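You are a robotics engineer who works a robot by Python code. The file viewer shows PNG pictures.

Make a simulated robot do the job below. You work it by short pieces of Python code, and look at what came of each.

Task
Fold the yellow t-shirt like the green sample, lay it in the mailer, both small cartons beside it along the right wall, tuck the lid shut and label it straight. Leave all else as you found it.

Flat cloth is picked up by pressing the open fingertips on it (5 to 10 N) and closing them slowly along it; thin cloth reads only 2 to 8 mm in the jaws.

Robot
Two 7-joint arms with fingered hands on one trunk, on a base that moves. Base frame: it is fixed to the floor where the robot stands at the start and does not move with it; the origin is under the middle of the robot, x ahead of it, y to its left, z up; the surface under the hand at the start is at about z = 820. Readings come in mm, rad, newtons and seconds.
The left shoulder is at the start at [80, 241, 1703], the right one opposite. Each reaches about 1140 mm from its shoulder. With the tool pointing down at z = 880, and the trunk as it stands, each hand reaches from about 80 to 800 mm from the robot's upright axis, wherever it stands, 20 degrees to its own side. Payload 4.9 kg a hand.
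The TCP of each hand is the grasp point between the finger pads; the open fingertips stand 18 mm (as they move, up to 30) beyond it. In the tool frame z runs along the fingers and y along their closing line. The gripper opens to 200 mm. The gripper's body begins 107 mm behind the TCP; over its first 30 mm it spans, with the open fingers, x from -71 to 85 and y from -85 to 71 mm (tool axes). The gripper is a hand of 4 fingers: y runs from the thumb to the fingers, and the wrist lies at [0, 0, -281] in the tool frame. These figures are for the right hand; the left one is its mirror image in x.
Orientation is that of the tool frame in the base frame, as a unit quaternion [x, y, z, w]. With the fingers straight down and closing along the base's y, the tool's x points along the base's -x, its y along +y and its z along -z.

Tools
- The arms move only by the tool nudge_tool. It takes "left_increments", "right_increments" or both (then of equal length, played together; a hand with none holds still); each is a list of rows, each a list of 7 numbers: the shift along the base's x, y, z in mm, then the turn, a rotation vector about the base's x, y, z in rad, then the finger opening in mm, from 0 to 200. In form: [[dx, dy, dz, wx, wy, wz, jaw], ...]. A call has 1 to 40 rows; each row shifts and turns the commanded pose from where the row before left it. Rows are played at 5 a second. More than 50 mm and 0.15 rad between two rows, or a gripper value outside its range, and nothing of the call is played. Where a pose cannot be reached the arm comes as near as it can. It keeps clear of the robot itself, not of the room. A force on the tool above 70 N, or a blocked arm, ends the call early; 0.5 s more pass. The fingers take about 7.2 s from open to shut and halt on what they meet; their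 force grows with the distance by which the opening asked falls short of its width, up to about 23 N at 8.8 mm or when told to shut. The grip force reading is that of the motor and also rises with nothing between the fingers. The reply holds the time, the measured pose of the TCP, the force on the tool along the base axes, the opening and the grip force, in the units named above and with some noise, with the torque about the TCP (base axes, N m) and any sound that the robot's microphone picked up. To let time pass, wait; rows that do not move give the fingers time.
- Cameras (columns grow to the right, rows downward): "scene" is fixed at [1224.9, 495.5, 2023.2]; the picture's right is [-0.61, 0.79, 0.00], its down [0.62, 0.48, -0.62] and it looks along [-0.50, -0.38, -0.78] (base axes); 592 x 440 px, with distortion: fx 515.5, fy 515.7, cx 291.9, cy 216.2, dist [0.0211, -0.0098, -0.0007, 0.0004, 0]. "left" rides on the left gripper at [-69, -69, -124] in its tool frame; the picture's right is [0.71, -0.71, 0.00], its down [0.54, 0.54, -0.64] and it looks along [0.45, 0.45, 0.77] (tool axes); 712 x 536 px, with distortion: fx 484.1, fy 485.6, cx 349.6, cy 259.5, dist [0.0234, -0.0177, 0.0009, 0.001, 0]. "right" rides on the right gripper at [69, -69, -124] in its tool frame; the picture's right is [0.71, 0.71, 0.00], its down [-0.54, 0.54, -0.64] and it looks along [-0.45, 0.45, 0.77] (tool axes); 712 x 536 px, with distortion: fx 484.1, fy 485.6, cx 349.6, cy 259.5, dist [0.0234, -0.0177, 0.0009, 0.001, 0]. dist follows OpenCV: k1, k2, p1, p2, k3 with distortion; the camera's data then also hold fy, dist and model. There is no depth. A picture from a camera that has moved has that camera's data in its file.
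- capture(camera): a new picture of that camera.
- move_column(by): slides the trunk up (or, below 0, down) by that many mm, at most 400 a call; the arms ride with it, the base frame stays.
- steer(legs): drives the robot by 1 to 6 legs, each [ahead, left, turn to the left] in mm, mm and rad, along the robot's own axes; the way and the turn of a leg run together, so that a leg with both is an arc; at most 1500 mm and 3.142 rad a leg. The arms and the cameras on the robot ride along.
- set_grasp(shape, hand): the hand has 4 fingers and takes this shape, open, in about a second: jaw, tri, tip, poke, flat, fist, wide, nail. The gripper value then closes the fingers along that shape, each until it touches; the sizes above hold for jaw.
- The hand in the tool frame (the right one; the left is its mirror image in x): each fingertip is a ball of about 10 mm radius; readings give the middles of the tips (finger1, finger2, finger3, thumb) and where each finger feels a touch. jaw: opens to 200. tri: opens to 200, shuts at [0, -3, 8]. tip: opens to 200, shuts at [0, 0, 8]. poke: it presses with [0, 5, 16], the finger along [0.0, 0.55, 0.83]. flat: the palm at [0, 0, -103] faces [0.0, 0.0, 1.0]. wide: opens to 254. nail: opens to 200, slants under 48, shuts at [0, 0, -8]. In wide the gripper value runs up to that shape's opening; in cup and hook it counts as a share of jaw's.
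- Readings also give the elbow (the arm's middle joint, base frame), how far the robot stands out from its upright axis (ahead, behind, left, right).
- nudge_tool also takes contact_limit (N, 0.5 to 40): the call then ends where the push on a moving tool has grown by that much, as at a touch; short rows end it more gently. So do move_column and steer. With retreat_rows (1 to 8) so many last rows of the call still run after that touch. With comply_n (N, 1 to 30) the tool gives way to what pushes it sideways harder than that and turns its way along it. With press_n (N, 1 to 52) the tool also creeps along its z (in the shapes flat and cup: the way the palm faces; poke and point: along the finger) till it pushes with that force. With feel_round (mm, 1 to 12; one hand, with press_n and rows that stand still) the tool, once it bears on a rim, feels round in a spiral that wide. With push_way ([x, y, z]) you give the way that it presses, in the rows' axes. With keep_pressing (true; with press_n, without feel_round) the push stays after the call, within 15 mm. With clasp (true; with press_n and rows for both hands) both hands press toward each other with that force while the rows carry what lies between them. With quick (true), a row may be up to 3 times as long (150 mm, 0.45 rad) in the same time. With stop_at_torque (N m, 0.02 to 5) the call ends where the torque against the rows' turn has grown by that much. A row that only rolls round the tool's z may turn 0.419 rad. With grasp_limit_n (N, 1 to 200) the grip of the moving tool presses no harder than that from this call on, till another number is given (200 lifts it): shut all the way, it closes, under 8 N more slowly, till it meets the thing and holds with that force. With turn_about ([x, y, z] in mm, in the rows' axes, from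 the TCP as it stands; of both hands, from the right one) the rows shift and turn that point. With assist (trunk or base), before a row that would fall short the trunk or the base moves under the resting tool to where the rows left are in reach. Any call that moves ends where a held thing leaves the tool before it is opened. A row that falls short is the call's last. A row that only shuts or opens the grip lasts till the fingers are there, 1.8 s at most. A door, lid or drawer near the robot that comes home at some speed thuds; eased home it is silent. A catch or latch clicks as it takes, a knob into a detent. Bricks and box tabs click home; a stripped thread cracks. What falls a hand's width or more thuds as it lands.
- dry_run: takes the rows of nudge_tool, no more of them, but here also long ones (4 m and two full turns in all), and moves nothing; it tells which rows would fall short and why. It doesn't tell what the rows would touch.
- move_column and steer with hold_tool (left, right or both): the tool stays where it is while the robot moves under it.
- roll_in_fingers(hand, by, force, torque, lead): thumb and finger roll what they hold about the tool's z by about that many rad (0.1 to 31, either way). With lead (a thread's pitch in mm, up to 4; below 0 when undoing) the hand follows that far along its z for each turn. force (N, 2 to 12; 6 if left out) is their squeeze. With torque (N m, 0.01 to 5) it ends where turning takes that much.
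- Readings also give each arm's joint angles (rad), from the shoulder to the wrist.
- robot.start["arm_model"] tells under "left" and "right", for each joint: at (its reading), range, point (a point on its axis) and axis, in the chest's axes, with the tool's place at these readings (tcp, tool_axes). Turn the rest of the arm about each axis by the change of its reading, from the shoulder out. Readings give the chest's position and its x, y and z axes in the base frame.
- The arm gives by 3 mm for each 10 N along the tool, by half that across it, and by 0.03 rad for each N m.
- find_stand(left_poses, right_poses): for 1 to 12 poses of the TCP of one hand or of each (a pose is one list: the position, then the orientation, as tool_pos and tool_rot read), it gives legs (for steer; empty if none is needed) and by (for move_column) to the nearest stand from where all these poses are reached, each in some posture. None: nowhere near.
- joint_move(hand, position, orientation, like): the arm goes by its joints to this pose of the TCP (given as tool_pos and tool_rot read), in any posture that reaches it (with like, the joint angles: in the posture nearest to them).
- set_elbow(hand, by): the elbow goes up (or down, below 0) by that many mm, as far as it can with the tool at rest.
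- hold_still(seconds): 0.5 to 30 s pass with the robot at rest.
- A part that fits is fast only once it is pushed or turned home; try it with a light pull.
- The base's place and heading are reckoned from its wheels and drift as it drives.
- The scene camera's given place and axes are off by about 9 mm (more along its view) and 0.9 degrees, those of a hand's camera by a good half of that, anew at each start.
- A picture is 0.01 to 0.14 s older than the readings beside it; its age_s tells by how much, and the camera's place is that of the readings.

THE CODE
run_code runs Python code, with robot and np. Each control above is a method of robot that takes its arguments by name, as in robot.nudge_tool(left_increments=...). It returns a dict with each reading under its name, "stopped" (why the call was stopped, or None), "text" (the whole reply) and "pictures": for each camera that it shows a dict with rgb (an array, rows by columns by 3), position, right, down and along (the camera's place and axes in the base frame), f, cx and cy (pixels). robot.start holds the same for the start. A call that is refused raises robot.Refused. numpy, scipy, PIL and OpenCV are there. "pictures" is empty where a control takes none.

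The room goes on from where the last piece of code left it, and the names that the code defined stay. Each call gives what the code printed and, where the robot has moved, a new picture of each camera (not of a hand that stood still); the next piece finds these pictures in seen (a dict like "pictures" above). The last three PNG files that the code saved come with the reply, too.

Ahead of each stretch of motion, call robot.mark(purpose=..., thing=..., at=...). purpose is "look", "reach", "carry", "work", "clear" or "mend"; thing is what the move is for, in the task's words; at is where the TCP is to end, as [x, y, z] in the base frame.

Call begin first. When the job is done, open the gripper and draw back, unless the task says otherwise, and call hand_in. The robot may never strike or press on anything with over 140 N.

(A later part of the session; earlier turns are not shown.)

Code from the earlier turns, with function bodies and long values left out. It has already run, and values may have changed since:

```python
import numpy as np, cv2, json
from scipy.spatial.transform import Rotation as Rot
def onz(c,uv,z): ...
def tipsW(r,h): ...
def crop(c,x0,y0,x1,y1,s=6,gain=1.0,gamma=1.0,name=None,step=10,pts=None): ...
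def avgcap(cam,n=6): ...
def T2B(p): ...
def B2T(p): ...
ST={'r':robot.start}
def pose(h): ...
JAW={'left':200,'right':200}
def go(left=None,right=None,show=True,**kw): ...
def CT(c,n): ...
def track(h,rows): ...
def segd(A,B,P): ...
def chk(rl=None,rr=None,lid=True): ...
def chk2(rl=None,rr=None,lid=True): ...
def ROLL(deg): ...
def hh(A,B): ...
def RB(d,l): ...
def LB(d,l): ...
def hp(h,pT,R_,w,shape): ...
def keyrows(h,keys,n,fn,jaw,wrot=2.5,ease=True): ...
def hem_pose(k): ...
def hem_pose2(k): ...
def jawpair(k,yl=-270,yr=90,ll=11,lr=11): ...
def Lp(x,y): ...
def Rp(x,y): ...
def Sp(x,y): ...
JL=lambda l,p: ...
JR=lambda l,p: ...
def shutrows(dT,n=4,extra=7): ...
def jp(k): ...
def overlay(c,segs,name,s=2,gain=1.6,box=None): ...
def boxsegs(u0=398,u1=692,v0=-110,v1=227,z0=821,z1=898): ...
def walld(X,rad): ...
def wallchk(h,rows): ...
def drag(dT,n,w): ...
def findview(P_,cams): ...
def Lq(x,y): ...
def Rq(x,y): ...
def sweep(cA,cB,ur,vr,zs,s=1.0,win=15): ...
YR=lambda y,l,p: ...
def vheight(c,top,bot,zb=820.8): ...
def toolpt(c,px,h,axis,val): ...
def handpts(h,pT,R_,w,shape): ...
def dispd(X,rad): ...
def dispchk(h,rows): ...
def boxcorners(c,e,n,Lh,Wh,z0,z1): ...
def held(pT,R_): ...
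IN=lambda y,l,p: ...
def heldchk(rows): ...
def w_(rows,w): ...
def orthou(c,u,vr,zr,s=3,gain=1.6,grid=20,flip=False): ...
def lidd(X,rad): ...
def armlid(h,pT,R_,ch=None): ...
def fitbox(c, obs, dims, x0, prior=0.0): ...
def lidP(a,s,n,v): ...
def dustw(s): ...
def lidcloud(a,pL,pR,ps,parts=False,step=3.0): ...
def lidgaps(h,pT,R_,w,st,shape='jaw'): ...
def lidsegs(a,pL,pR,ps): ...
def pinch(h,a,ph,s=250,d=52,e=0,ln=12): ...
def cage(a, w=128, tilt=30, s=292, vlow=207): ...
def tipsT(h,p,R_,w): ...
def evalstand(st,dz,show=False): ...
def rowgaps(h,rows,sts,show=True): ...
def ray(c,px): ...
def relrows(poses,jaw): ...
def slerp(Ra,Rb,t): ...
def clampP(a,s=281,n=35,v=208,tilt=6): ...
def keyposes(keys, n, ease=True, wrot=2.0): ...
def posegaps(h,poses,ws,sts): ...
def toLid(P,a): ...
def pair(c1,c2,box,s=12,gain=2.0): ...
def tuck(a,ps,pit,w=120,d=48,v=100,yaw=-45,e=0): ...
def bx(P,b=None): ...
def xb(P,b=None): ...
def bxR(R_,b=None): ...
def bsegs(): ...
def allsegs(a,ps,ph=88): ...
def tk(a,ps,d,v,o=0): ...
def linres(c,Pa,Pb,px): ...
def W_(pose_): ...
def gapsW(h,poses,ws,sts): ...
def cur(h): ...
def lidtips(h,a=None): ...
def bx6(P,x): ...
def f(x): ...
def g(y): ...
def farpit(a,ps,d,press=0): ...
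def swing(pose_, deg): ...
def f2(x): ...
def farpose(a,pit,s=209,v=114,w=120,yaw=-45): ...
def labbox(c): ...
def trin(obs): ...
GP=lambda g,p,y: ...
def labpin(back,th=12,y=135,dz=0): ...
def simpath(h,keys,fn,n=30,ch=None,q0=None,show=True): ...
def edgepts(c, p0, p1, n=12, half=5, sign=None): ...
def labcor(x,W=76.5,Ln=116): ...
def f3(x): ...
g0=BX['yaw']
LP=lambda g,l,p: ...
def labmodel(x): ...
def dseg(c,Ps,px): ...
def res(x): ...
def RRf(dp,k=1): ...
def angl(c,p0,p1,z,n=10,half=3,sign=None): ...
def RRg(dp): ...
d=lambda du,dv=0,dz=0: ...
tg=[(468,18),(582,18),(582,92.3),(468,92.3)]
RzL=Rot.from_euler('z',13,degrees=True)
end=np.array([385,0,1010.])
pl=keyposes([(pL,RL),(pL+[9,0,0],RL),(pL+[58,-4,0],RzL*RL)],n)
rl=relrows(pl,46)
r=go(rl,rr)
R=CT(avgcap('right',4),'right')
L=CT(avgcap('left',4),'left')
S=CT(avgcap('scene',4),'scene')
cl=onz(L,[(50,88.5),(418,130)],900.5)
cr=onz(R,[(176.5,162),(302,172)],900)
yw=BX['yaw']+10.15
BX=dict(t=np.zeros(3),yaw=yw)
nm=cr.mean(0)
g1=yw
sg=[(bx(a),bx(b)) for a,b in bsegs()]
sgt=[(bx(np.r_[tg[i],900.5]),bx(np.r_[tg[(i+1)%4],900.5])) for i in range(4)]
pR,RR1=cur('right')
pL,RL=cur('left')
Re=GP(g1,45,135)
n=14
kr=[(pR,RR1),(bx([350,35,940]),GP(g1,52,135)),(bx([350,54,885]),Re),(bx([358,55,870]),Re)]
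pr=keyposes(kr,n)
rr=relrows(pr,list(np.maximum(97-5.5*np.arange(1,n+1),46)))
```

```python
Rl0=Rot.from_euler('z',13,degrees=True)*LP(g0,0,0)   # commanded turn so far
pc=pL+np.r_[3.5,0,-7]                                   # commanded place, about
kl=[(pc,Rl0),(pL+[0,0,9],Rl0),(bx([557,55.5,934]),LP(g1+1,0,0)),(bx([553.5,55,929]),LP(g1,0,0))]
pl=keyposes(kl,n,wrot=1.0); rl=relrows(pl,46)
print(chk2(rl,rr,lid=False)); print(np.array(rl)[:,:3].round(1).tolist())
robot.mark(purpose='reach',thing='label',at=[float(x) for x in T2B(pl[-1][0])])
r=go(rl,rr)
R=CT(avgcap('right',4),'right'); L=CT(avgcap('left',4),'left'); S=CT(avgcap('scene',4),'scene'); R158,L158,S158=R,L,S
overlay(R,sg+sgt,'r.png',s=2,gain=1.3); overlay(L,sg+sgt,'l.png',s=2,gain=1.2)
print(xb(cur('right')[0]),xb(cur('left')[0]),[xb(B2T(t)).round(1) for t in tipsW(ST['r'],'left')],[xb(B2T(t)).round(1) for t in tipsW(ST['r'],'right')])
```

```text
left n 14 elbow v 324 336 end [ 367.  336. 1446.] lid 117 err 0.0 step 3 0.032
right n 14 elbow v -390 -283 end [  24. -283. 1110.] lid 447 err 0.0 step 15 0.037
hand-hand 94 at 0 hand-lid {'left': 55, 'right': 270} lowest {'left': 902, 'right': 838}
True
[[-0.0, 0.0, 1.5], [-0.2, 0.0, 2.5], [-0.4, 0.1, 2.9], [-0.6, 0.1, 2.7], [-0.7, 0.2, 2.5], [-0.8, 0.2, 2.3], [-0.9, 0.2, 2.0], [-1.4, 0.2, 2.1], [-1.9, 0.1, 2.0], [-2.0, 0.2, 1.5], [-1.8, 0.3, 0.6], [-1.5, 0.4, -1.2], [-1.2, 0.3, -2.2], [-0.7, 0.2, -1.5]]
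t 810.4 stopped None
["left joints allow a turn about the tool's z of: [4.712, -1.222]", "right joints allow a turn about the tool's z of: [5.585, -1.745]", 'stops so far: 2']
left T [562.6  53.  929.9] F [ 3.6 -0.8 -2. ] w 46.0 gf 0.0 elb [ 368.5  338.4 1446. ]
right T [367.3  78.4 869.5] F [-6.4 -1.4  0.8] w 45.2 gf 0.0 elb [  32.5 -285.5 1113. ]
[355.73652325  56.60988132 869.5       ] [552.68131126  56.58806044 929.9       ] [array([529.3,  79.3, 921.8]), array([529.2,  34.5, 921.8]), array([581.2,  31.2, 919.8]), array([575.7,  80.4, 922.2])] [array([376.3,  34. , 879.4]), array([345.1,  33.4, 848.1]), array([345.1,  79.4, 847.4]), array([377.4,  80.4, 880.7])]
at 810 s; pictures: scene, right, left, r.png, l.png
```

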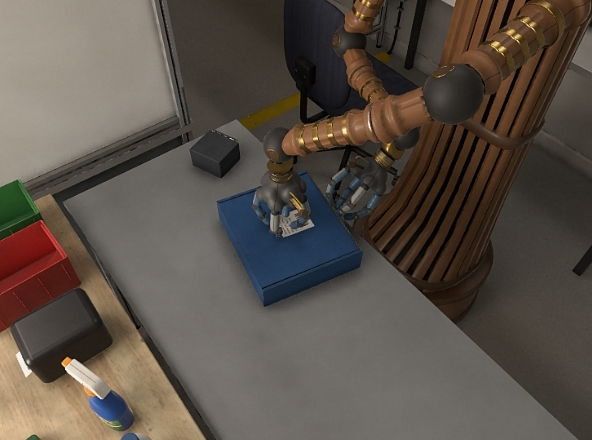

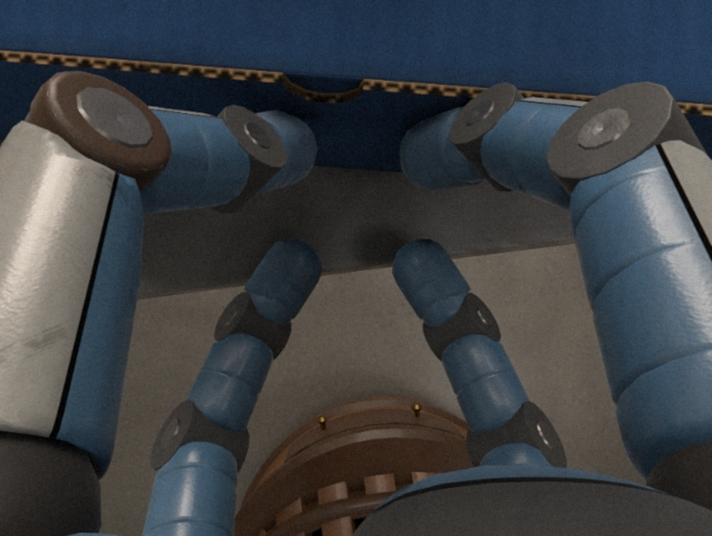

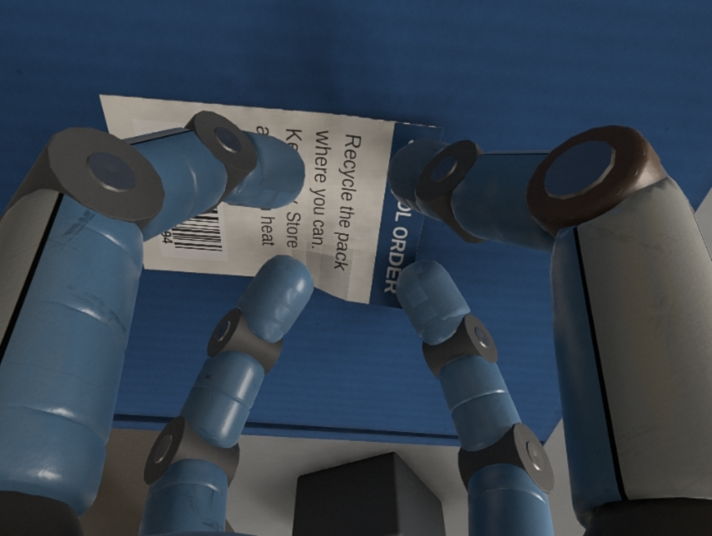

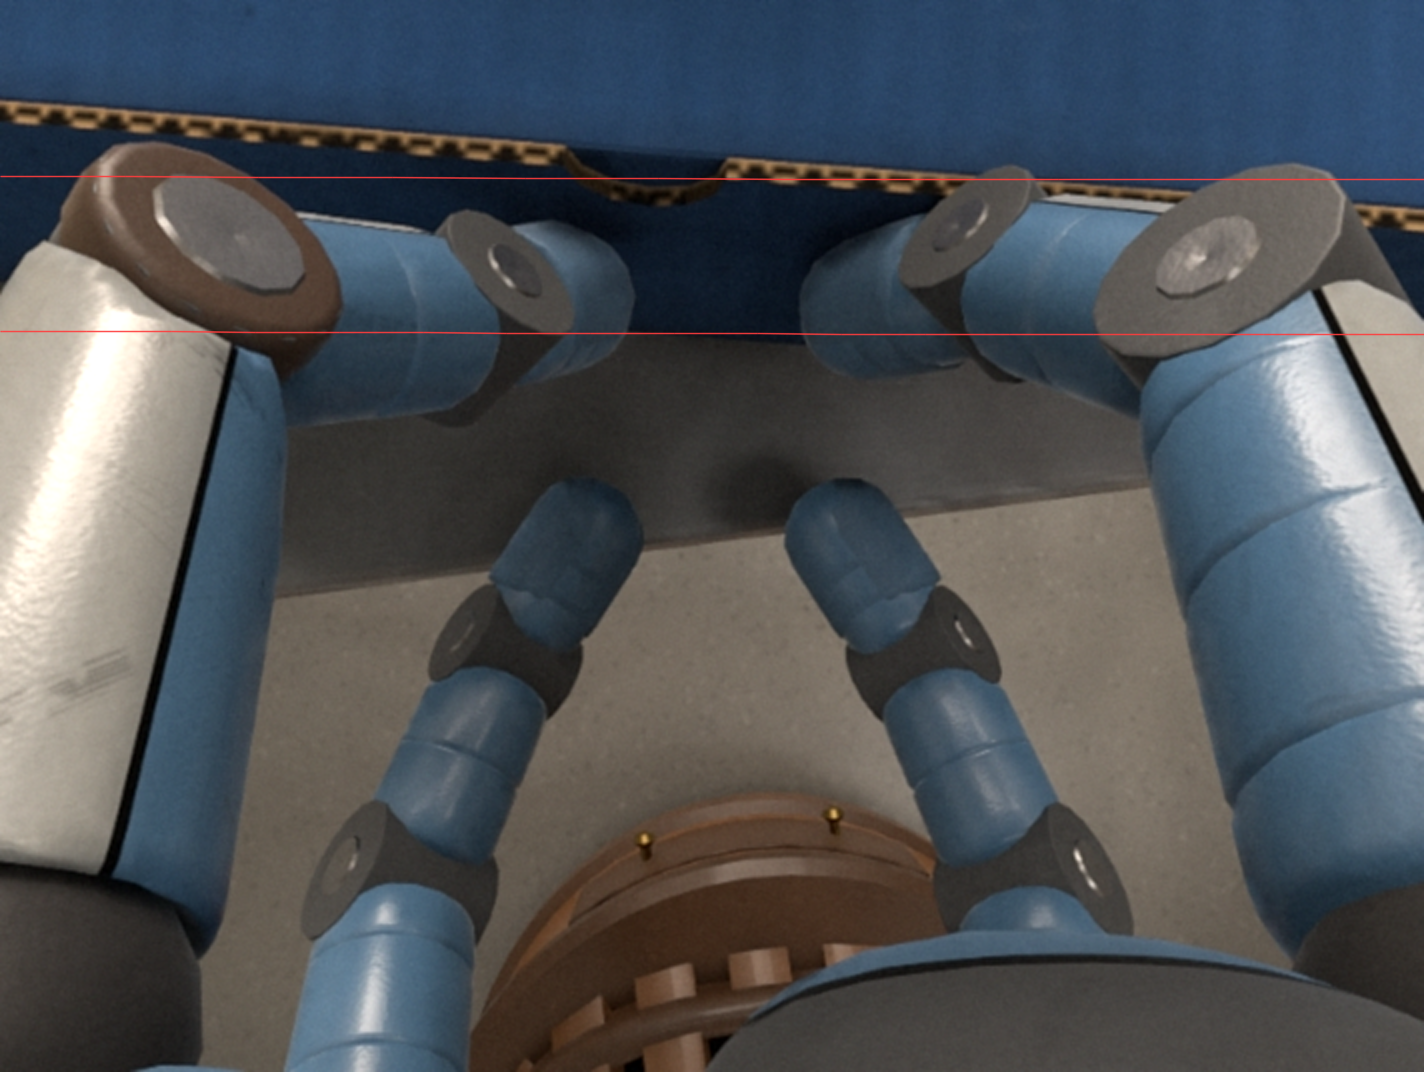

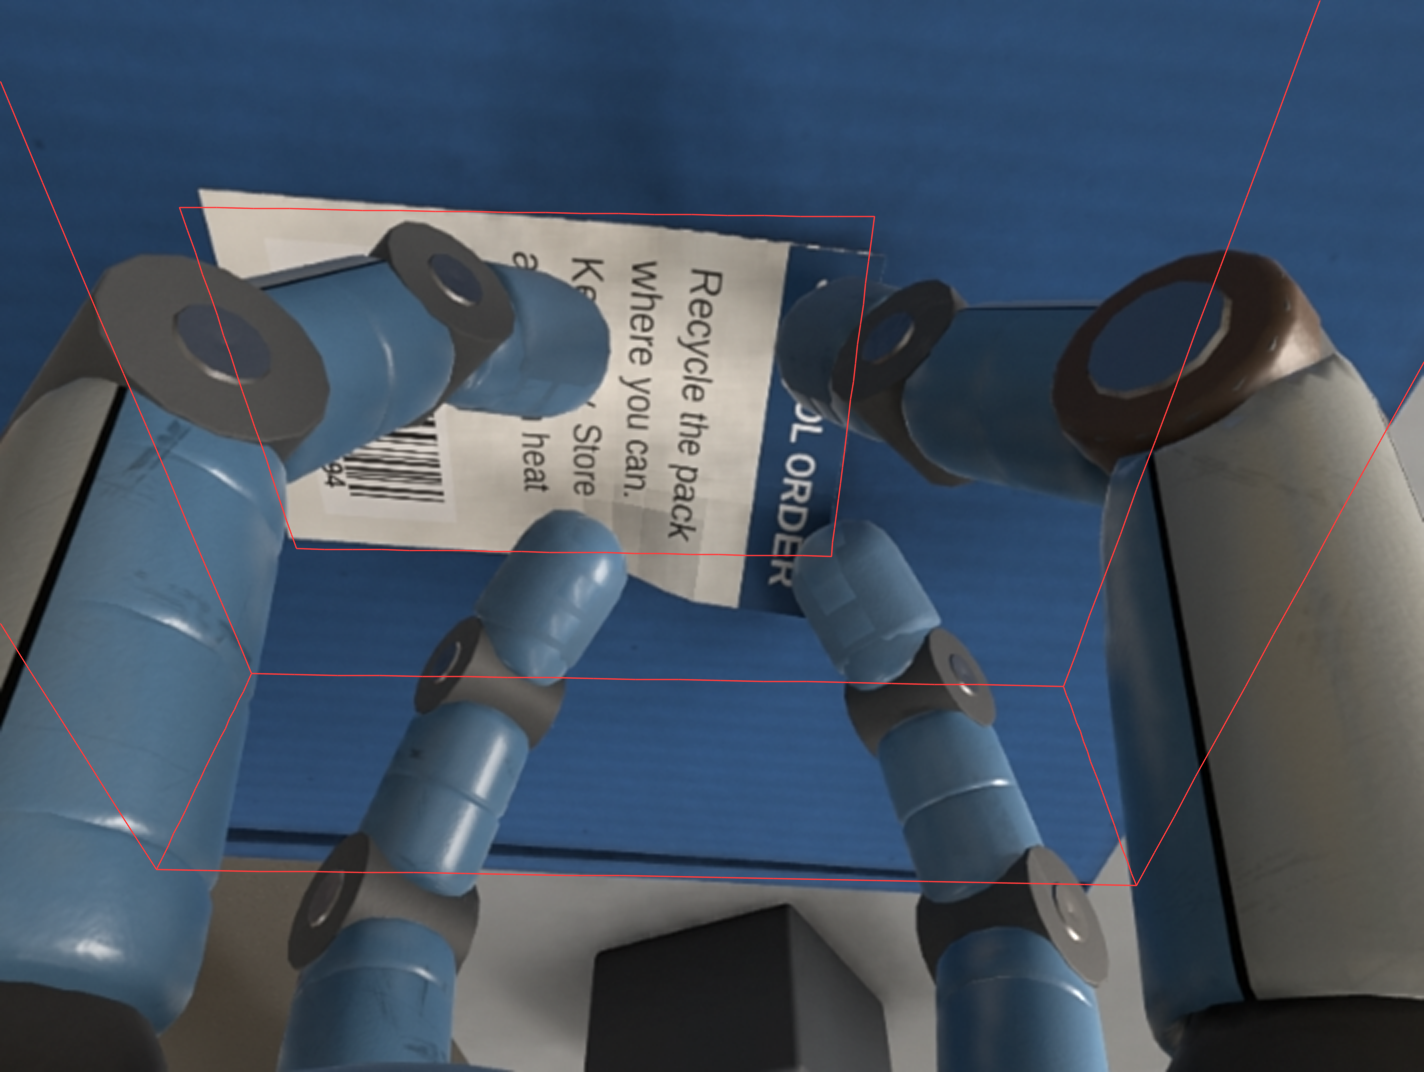

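```python
print(ST['r']['text'][:900])
crop(L,290,200,480,350,s=7,name='l.png',gain=1.6,gamma=.8)
crop(S,245,185,325,255,s=14,name='s.png',gain=1.4,step=5)
```

```text
t: 810.4
left_tool_pos: [558.9, -83.7, 929.9]
left_tool_rot: [0.84, -0.543, -0.001, -0.003]
left_force: [3.3, -1.6, -2.0]
left_torque: [0.05, -0.17, 0.1]
left_gripper_width: 46.0
left_finger_force: 0.0
left_shape: jaw
left_fingertips: [[-32.6, 0.3, 8.3], [-1.2, 32.3, 8.0], [38.2, -1.7, 9.9], [-0.2, -33.0, 7.8]]
left_touch: [-, -, [38.1, 0.2, 19.3], -]
left_joint angles: [0.133, 1.422, -2.161, 1.218, -1.517, 0.972, 1.778]
left_elbow: [439.0, 240.0, 1446.0]
right_tool_pos: [375.4, -12.1, 869.5]
right_tool_rot: [0.775, -0.505, 0.373, -0.077]
right_force: [-6.5, 0.2, 0.8]
right_torque: [0.04, -0.25, 0.17]
right_gripper_width: 45.2
right_finger_force: 0.0
right_shape: jaw
right_fingertips: [[31.3, 0.8, 7.5], [0.4, 32.5, 7.8], [-32.5, 0.1, 8.2], [-0.3, -33.2, 7.2]]
right_touch: [[37.8, -5.4, 14.5], -, -, -]
right_joint angles: [1.061, 0.407, -2.286, 1.838, -0.475, -1.445, -2.477]
right_elbow:
at 810 s; pictures: l.png, s.png
```

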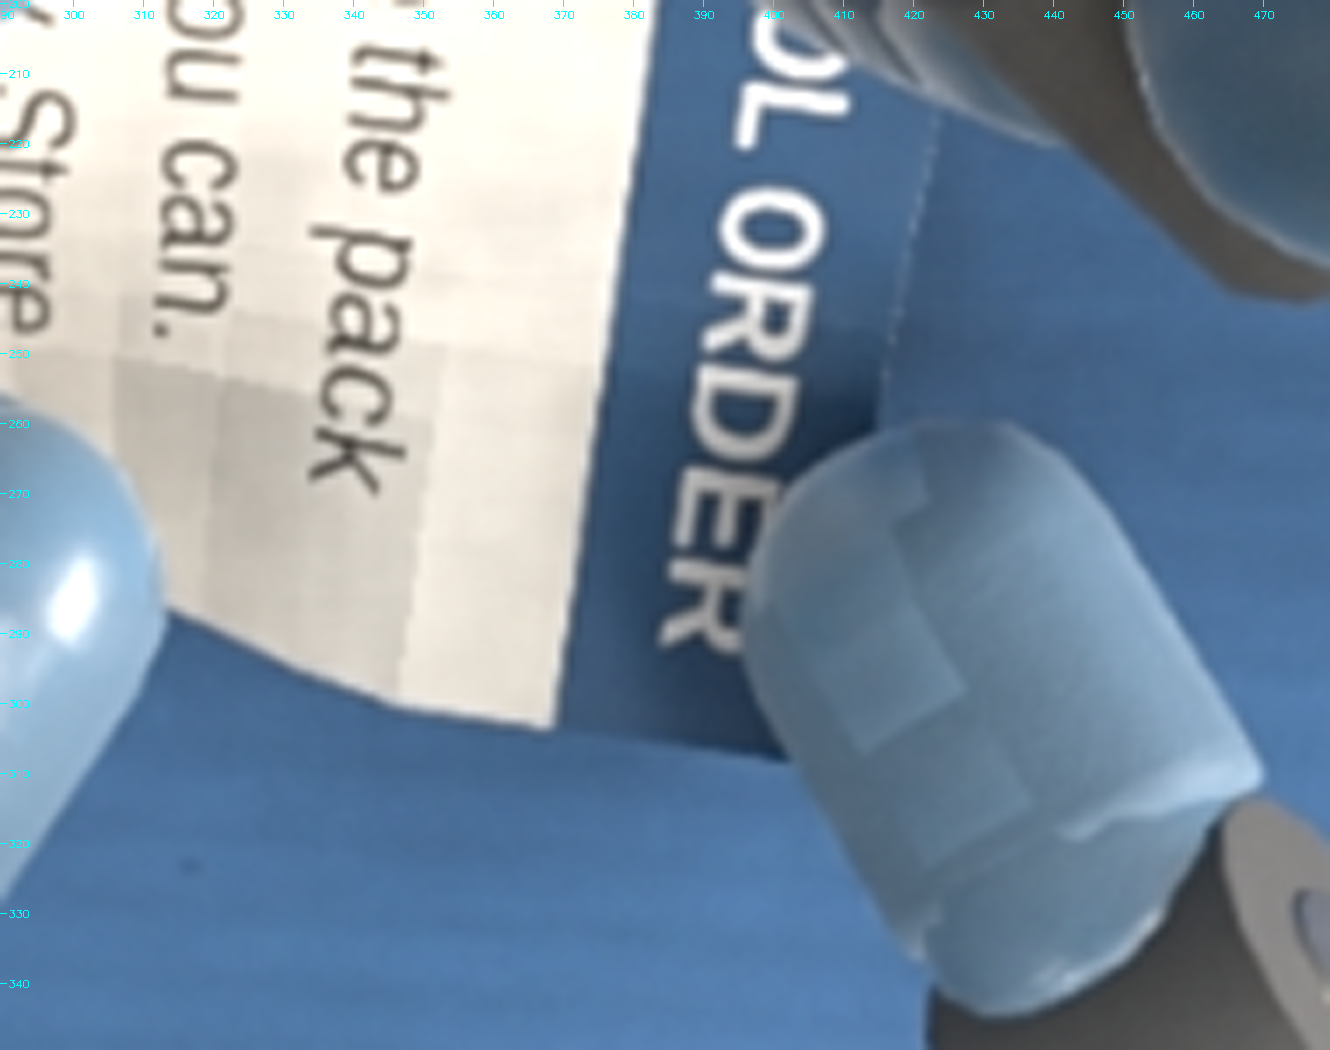

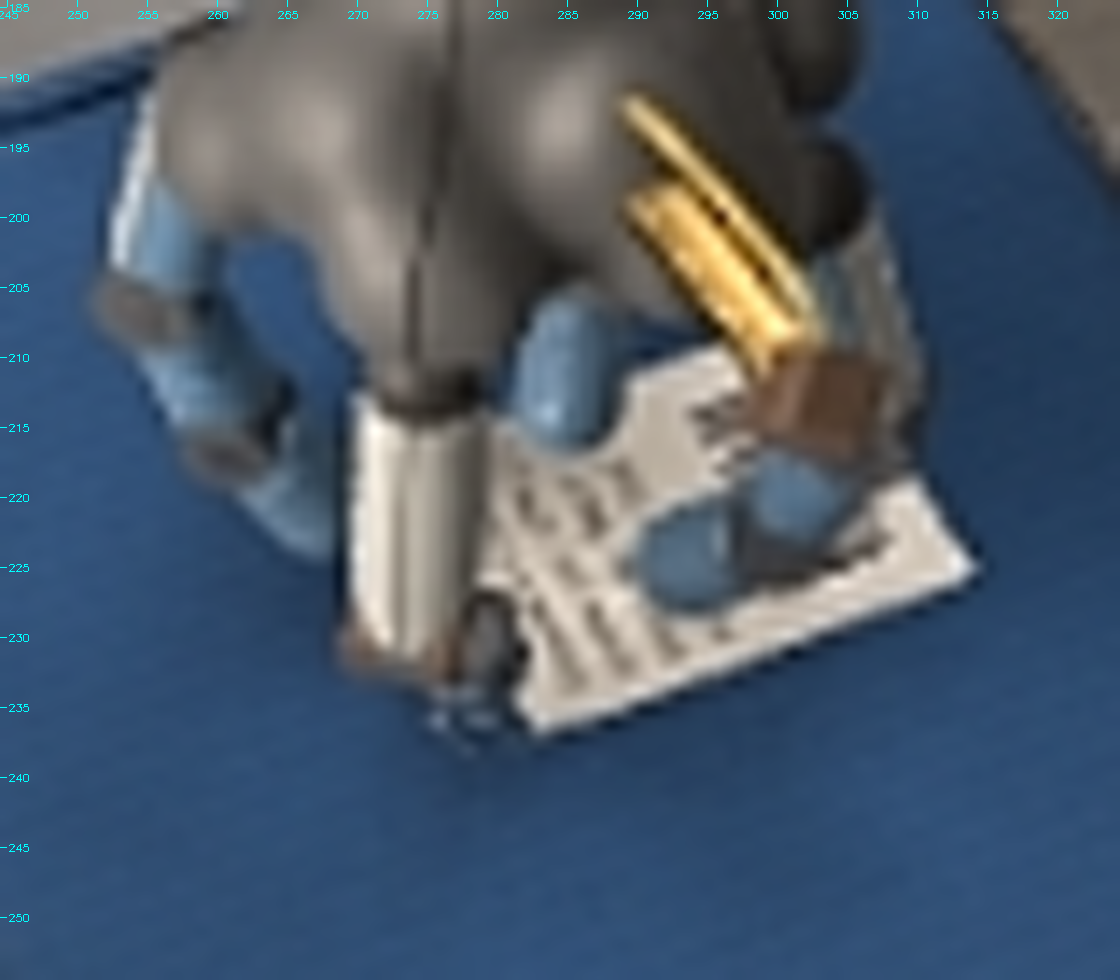

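```python
a1=angl(L,(108,95.3),(185,102),900.5); a2=angl(L,(240,107),(385,120.5),900.5); a3=angl(L,(250,424.5),(450,436.5),899,half=4,sign=1); a4=angl(R,(10,51.5),(270,72),899,half=3); print(a1,a2,a3,a4)
cl=onz(L,[(99.5,94.3),(442,127.5),(145,268.7)],900.5); print(xb(cl))
BX3=dict(BX); yw=BX['yaw']+(a1[0]+a3[0])/2; BX=dict(t=np.zeros(3),yaw=yw); c0=cl[0].copy(); c0[2]=0; BX['t']=c0-bx([471,92.8,0]); g1=yw; print(BX,xb(cl))
sg=[(bx(a),bx(b)) for a,b in bsegs()]; sgt=[(bx(np.r_[tg[i],900.5]),bx(np.r_[tg[(i+1)%4],900.5])) for i in range(4)]
overlay(R,sg+sgt,'r.png',s=1,gain=1.3); overlay(L,sg+sgt,'l.png',s=2,gain=1.2)
print(xb(cur('left')[0]),[xb(B2T(t)).round(1) for t in tipsW(ST['r'],'left')],[xb(B2T(t)).round(1) for t in tipsW(ST['r'],'right')])
```

```text
(np.float64(-3.99), array([487.3,  94.3]), np.float64(0.05)) (np.float64(-4.88), array([541.3,  90.3]), np.float64(0.16)) (np.float64(-4.07), array([ 555.4, -105.7]), np.float64(0.17)) (np.float64(-4.44), array([398.6, 116.3]), np.float64(0.05))
[[472.22944113  95.24328766 900.5       ]
 [584.61620998  85.54461831 900.5       ]
 [467.48123636  20.81087166 900.5       ]]
{'t': array([ 8.33387294, -4.06771705,  0.        ]), 'yaw': np.float64(-11.433737380183256)} [[471.          92.8        900.5       ]
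 [583.79049083  91.02371753 900.5       ]
 [471.49455564  18.21792833 900.5       ]]
[553.96958646  59.89441199 929.9       ] [array([529. ,  80.9, 921.8]), array([532.1,  36.2, 921.8]), array([584.2,  36.5, 919.8]), array([575.3,  85.2, 922.2])] [array([379.6,  24.9, 879.4]), array([348.6,  22.1, 848.1]), array([345.3,  68.1, 847.4]), array([377.4,  71.3, 880.7])]
at 810 s; pictures: r.png, l.png
```

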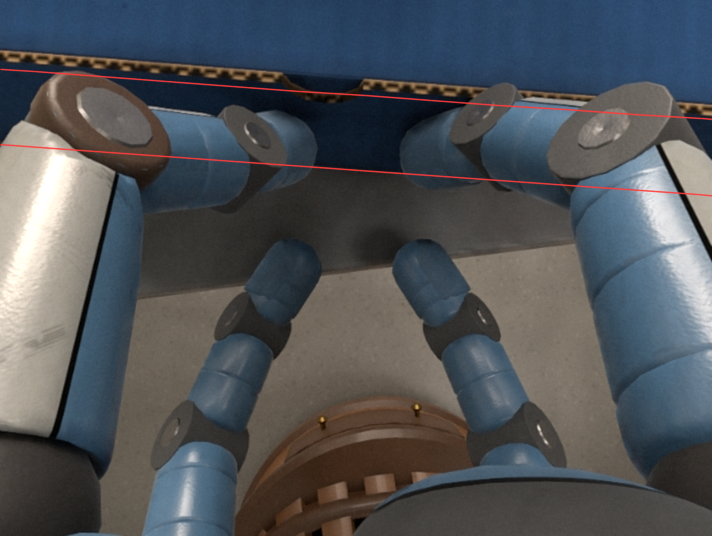

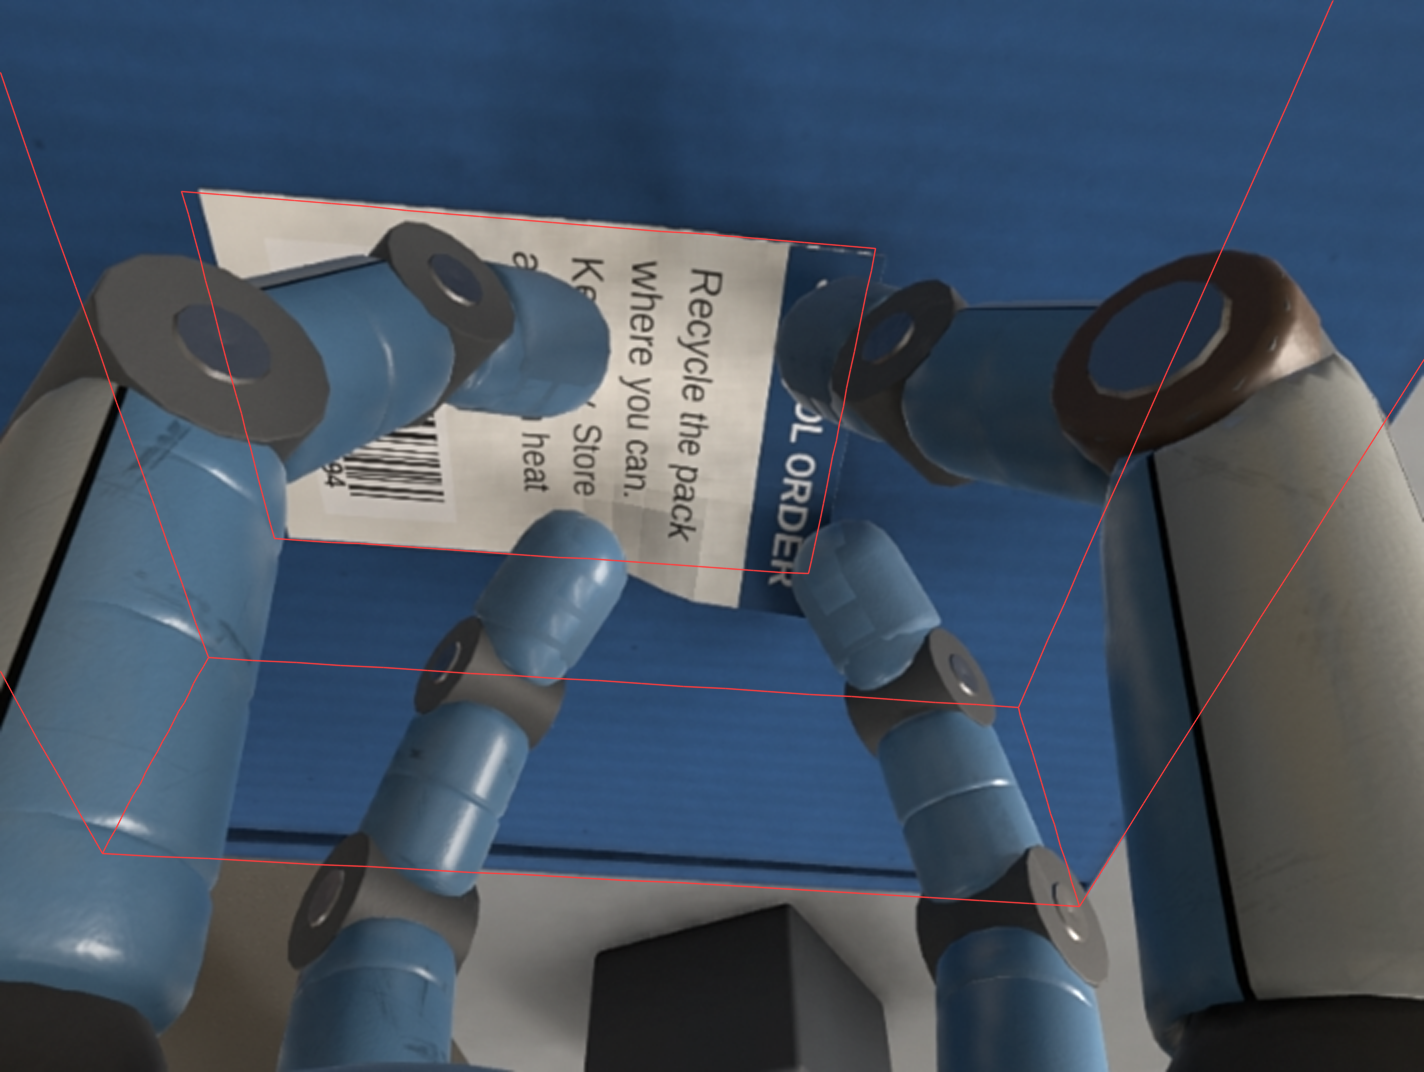

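```python
d=lambda du,dv=0,dz=0: list(T2B(bx([du,dv,dz]))-T2B(bx([0.,0,0])))
robot.mark(purpose='mend',thing='label',at=[float(x) for x in T2B(bx([557,59,918]))])
r=go([d(1.5,0,-3)+[0,0,0,46],d(1.5,0,-4.5)+[0,0,0,46],d(.5,0,-3.5)+[0,0,0,46]],None)
print(r.get('left_touch'),r['left_fingertips'])
r=go([[0,0,0,0,0,0,w] for w in (46,46,52,58,64,70,76,80)],None,press_n=16)
print(r.get('left_touch'),r['left_fingertips'])
L=CT(avgcap('left',4),'left'); L159=L
overlay(L,sg+sgt,'l.png',s=2,gain=1.2)
print(xb(cur('left')[0]),[xb(B2T(t)).round(1) for t in tipsW(ST['r'],'left')])
```

```text
t 811.5 stopped None
["left joints allow a turn about the tool's z of: [4.712, -1.222]", 'stops so far: 2']
left T [566.7  50.2 920.9] F [ 3.9 -1.8  3.1] w 46.0 gf 0.0 elb [ 367.7  333.1 1437. ]
right T [367.1  78.4 869.1] F [-7.  -0.7  0. ] w 45.5 gf 0.1 elb [  31.3 -284.8 1113. ]
[None, None, [36.4, 4.5, 17.3], None] [[-32.6, 0.3, 8.3], [0.9, 32.5, 8.3], [32.7, 0.0, 8.0], [-0.2, -33.0, 7.8]]
t 814.0 stopped None
["left joints allow a turn about the tool's z of: [4.712, -1.222]", 'stops so far: 2']
left T [567.   49.4 917. ] F [ 1.4 -3.3  9.8] w 84.2 gf 21.4 elb [ 366.3  330.7 1433. ]
right T [367.2  78.3 868.3] F [-5.8 -1.2 -1.7] w 45.8 gf 0.0 elb [  31.3 -284.8 1113. ]
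[None, None, [48.7, -2.3, 18.5], [3.8, -52.0, 17.8]] [[-48.4, -0.2, 6.6], [-0.4, 47.6, 6.2], [50.3, -0.5, 7.2], [0.2, -48.5, 6.7]]
[558.99591105  57.23808725 917.        ] [array([522.6,  88.9, 910.1]), array([527.8,  21.4, 910.5]), array([597.5,  24.7, 910.1]), array([590.9,  93.8, 910.6])]
at 814 s; pictures: scene, left, l.png
```

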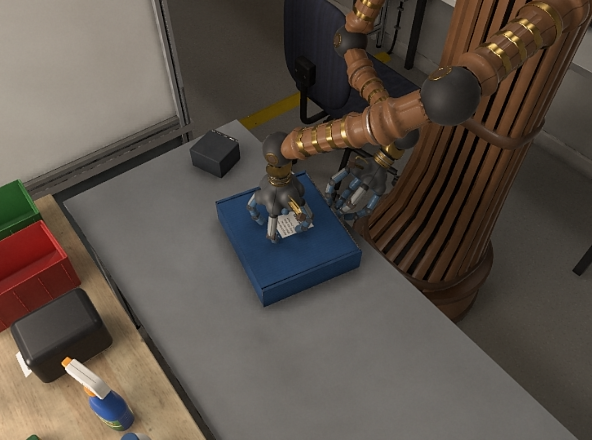

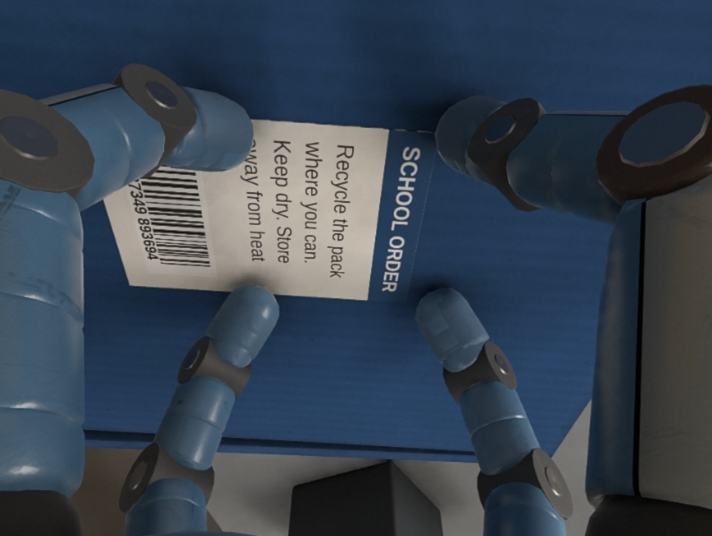

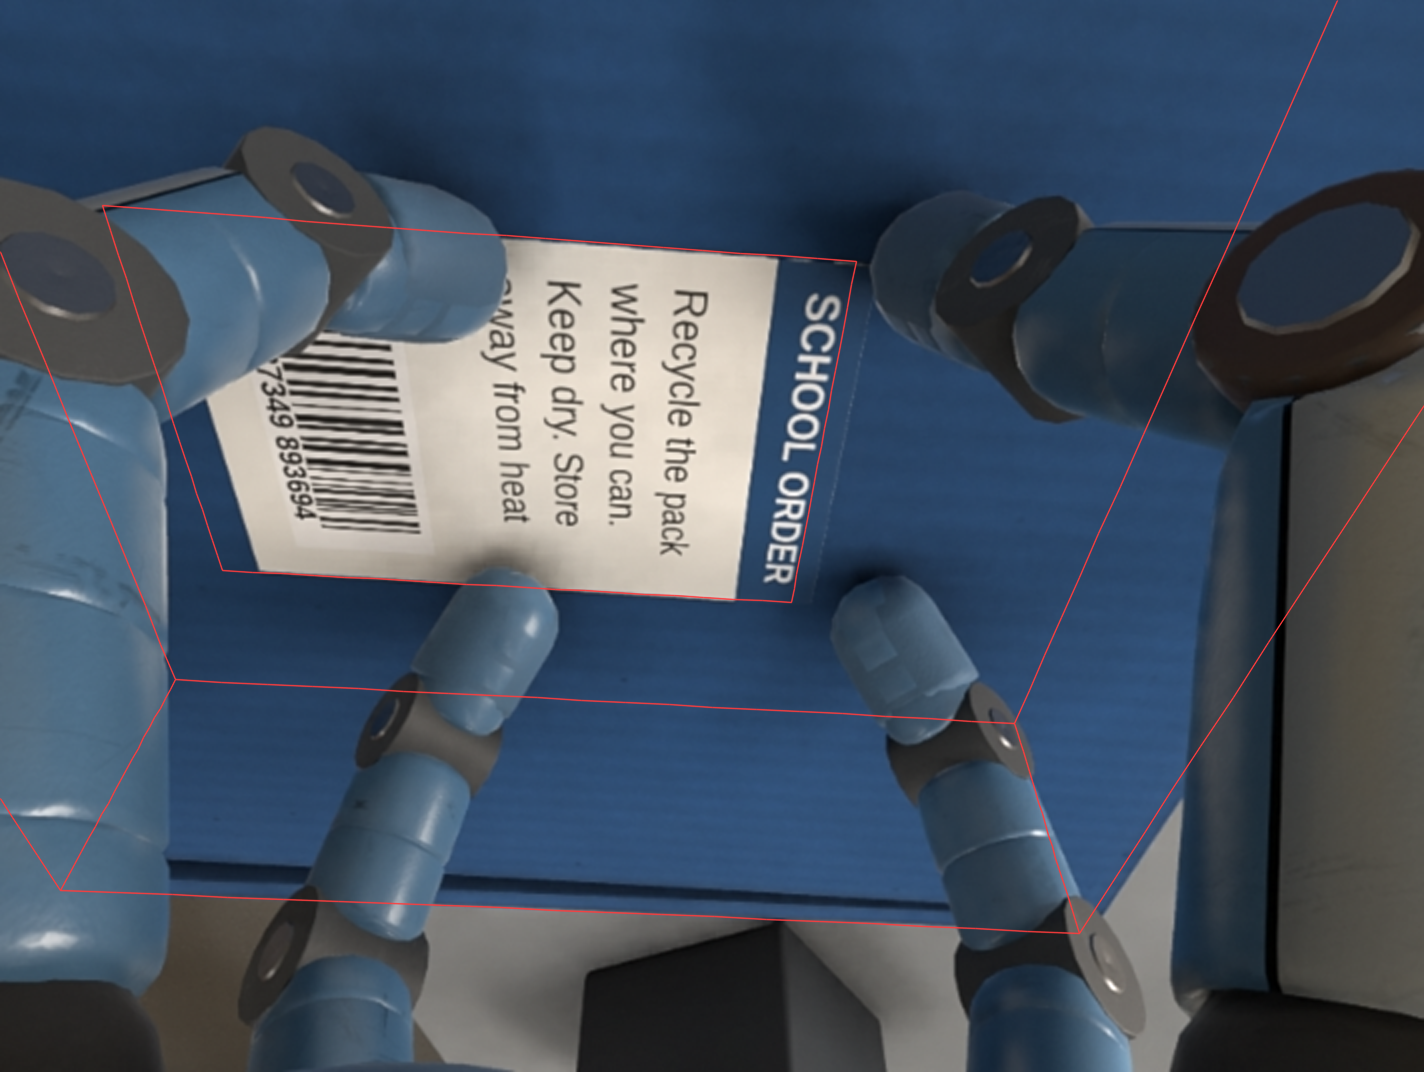

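```python
cl=onz(L,[(435,132),(407,302),(130,285.5)],900.5); print(xb(cl))
a2=angl(L,(258,119.8),(385,129),900.5); a3=angl(L,(230,444),(465,457),899,half=4,sign=1); a5=angl(L,(388,135),(368.5,295),900.5); a6=angl(L,(136,286),(222,290.8),900.5); print(a2,a3,a5,a6)
lcen=(cl[0]+cl[2])/2; lcen[2]=0; BX4=dict(BX); BX=dict(t=np.zeros(3),yaw=BX4['yaw']+a3[0]); BX['t']=lcen-bx([526.5,55.2,0]); g1=BX['yaw']; print(BX,xb(cl))
d=lambda du,dv=0,dz=0: list(T2B(bx([du,dv,dz]))-T2B(bx([0.,0,0])))
ub=np.array(d(1)); vb=np.array(d(0,1)); RLp=Rot.from_rotvec(-np.radians(0.6)*vb)*LP(g1,0,0)
pL,RL=cur('left'); pR,RR1=cur('right'); n=15
zr=robot.dry_run(left_increments=[[0,0,0,0,0,0,80]])['text']; print(zr)
```

```text
[[584.3378349   91.84858993 900.5       ]
 [586.89071524  17.68281074 900.5       ]
 [475.59358518  18.12872724 900.5       ]]
(np.float64(-0.06), array([549.1,  91.9]), np.float64(0.06)) (np.float64(0.08), array([ 571.3, -102.7]), np.float64(0.16)) (np.float64(0.42), array([570.1,  57.7]), np.float64(0.04)) (np.float64(-0.3), array([494.8,  18.2]), np.float64(0.05))
{'t': array([11.69016947, -4.94291309,  0.        ]), 'yaw': np.float64(-11.353737380183256)} [[580.92353801  91.98397763 900.5       ]
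 [583.37286094  17.81470625 900.5       ]
 [472.07646199  18.41602237 900.5       ]]
every row is in reach
left fingertips at the last pose, as now bent (base frame): [[541.0, -40.0, 903.0], [517.0, -104.0, 904.0], [581.0, -130.0, 903.0], [606.0, -65.0, 903.0]]
at 814 s; pictures: scene
```

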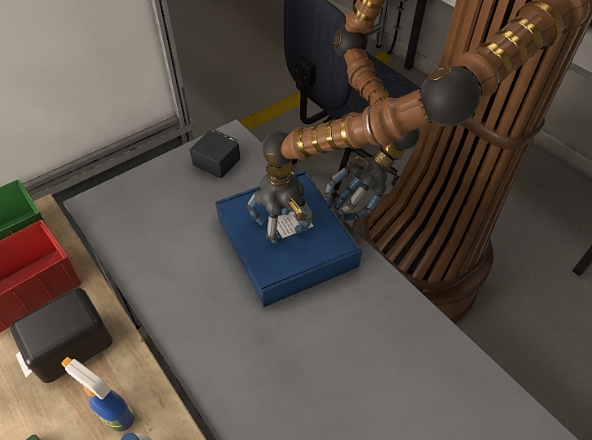

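```python
import re,json
def cmdpos(h):
    t=robot.dry_run(**{h+'_increments':[[0,0,0,0,0,0,JAW[h]]]})['text']; m=re.search(h+r' fingertips at the last pose[^\[]*(\[\[.*?\]\])',t); T_=np.array(json.loads(m.group(1)))
    p,R_=pose(h); return B2T(T_.mean(0)-R_.apply(np.mean(ST['r'][h+'_fingertips'],0)))
pc=cmdpos('left'); print(xb(pc)); Rc=LP(-7.40,0,0); print(np.degrees((Rc*RL.inv()).magnitude()))
pl=[(pc,Rc),(pc+[0,0,6],Rc),(pc+[0,0,13],Rc)]+keyposes([(pc+[0,0,19],Rc),(bx([555,55.5,929]),slerp(Rc,RLp,.7)),(bx([554.5,55.2,922]),RLp)],12,ease=False)
js=[80,80,76]+list(np.maximum(76-5.6*np.arange(1,13),12)); rl=relrows(pl,js)
kr=[(pR,RR1),(pR+[-10,0,12],RR1),(np.array([358,55,940.]),GP(-6,50,135)),(np.array([375,10,1010.]),GP(-3,60,135))]
pr=keyposes(kr,15); rr=relrows(pr,list(np.minimum(46+5.5*np.maximum(np.arange(1,16)-3,0),110)))
print(len(rl),len(rr),chk2(rl,rr,lid=False)); t=robot.dry_run(left_increments=rl,right_increments=rr)['text']; print(t[:100]); assert 'every row' in t
for (p_,R_),row in zip(pr[1:],rr):
    X,rad=handpts('right',p_,R_,row[6],'jaw'); Xb=xb(X); dd=np.hypot(np.maximum(391.5-Xb[:,0],0),np.maximum(Xb[:,2]-900,0))-rad; print(dd.min().round(1),end=' ')
robot.mark(purpose='work',thing='label',at=[float(x) for x in T2B(bx([554.5,55.2,918]))])
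r=go(rl,rr)
r=go([[0,0,0,0,0,0,12]]*3,None,press_n=18)
print(r.get('left_touch'),[xb(B2T(t)).round(1) for t in tipsW(ST['r'],'left')])
r=go([[0,0,0,0,0,0,w] for w in (18,24,30,36,42,48,48)],None,press_n=18)
print(r.get('left_touch'),[xb(B2T(t)).round(1) for t in tipsW(ST['r'],'left')])
L=CT(avgcap('left',4),'left'); L160=L
sg=[(bx(a),bx(b)) for a,b in bsegs()]; tg=[(471.5,18),(582.5,18),(582.5,92.3),(471.5,92.3)]; sgt=[(bx(np.r_[tg[i],900.5]),bx(np.r_[tg[(i+1)%4],900.5])) for i in range(4)]
overlay(L,sg+sgt,'l.png',s=2,gain=1.2)
```

```text
[552.43258034  60.15214873 909.9       ]
0.5227931036173908
left n 15 elbow v 330 335 end [ 367.  330. 1439.] lid 125 err 0.0 step 7 0.01
right n 15 elbow v -386 -286 end [  62. -386. 1165.] lid 453 err 0.0 step 13 0.028
hand-hand 89 at 14 hand-lid {'left': 50, 'right': 275} lowest {'left': 905, 'right': 840}
15 15 True
every row is in reach
left fingertips at the last pose, as now bent (base frame): [[544.0, -44.0, 91
8.4 13.6 13.3 15.9 24.3 35.6 44.1 44.9 46.2 47.9 50.2 53.0 56.4 59.3 61.0 t 815.2 stopped stopped in row 2 (left hand): the held thing left the tool; the commanded pose is now the measured one
["left joints allow a turn about the tool's z of: [4.712, -1.222]", "right joints allow a turn about the tool's z of: [5.585, -1.745]", 'stops so far: 2', 'stopped in row 2 (left hand): the held thing left the tool; the commanded pose is now the measured one']
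left T [564.6  50.3 919.1] F [-1.7 -0.3  1.7] w 81.4 gf 0.2 elb [ 366.8  332.9 1437. ]
right T [364.7  77.3 873.2] F [-0.2 -1.5 -1.9] w 45.8 gf 0.0 elb [  33.3 -288.5 1114. ]
t 817.0 stopped stopped in row 1 (left hand): the held thing left the tool; the commanded pose is now the measured one
["left joints allow a turn about the tool's z of: [4.712, -1.222]", 'stops so far: 2', 'stopped in row 1 (left hand): the held thing left the tool; the commanded pose is now the measured one']
left T [568.1  50.5 914.1] F [-1.2  0.8 -0.7] w 22.9 gf 22.2 elb [ 366.3  330.7 1432. ]
right T [362.3  79.5 873.6] F [-2.6 -3.4 -1.1] w 45.0 gf 0.1 elb [  33.1 -287.5 1114. ]
None [array([547.9,  62.6, 911.8]), array([556. ,  51.6, 914.9]), array([570.8,  50.2, 913.3]), array([563.5,  66.3, 911.3])]
t 819.2 stopped None
["left joints allow a turn about the tool's z of: [4.712, -1.222]", 'stops so far: 2']
left T [572.   52.  913.1] F [6.1 3.5 1.6] w 47.1 gf 0.2 elb [ 366.5  329.7 1432. ]
right T [361.6  79.7 873.3] F [-7.3 -3.4  0. ] w 45.5 gf 0.1 elb [  33.1 -287.5 1114. ]
[None, None, None, [-4.6, -24.0, 14.6]] [array([549.4,  69.1, 915.7]), array([551.3,  51. , 916. ]), array([569.1,  52.8, 915.7]), array([576. ,  79.2, 910.4])]
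at 819 s; pictures: scene, right, left, l.png
```

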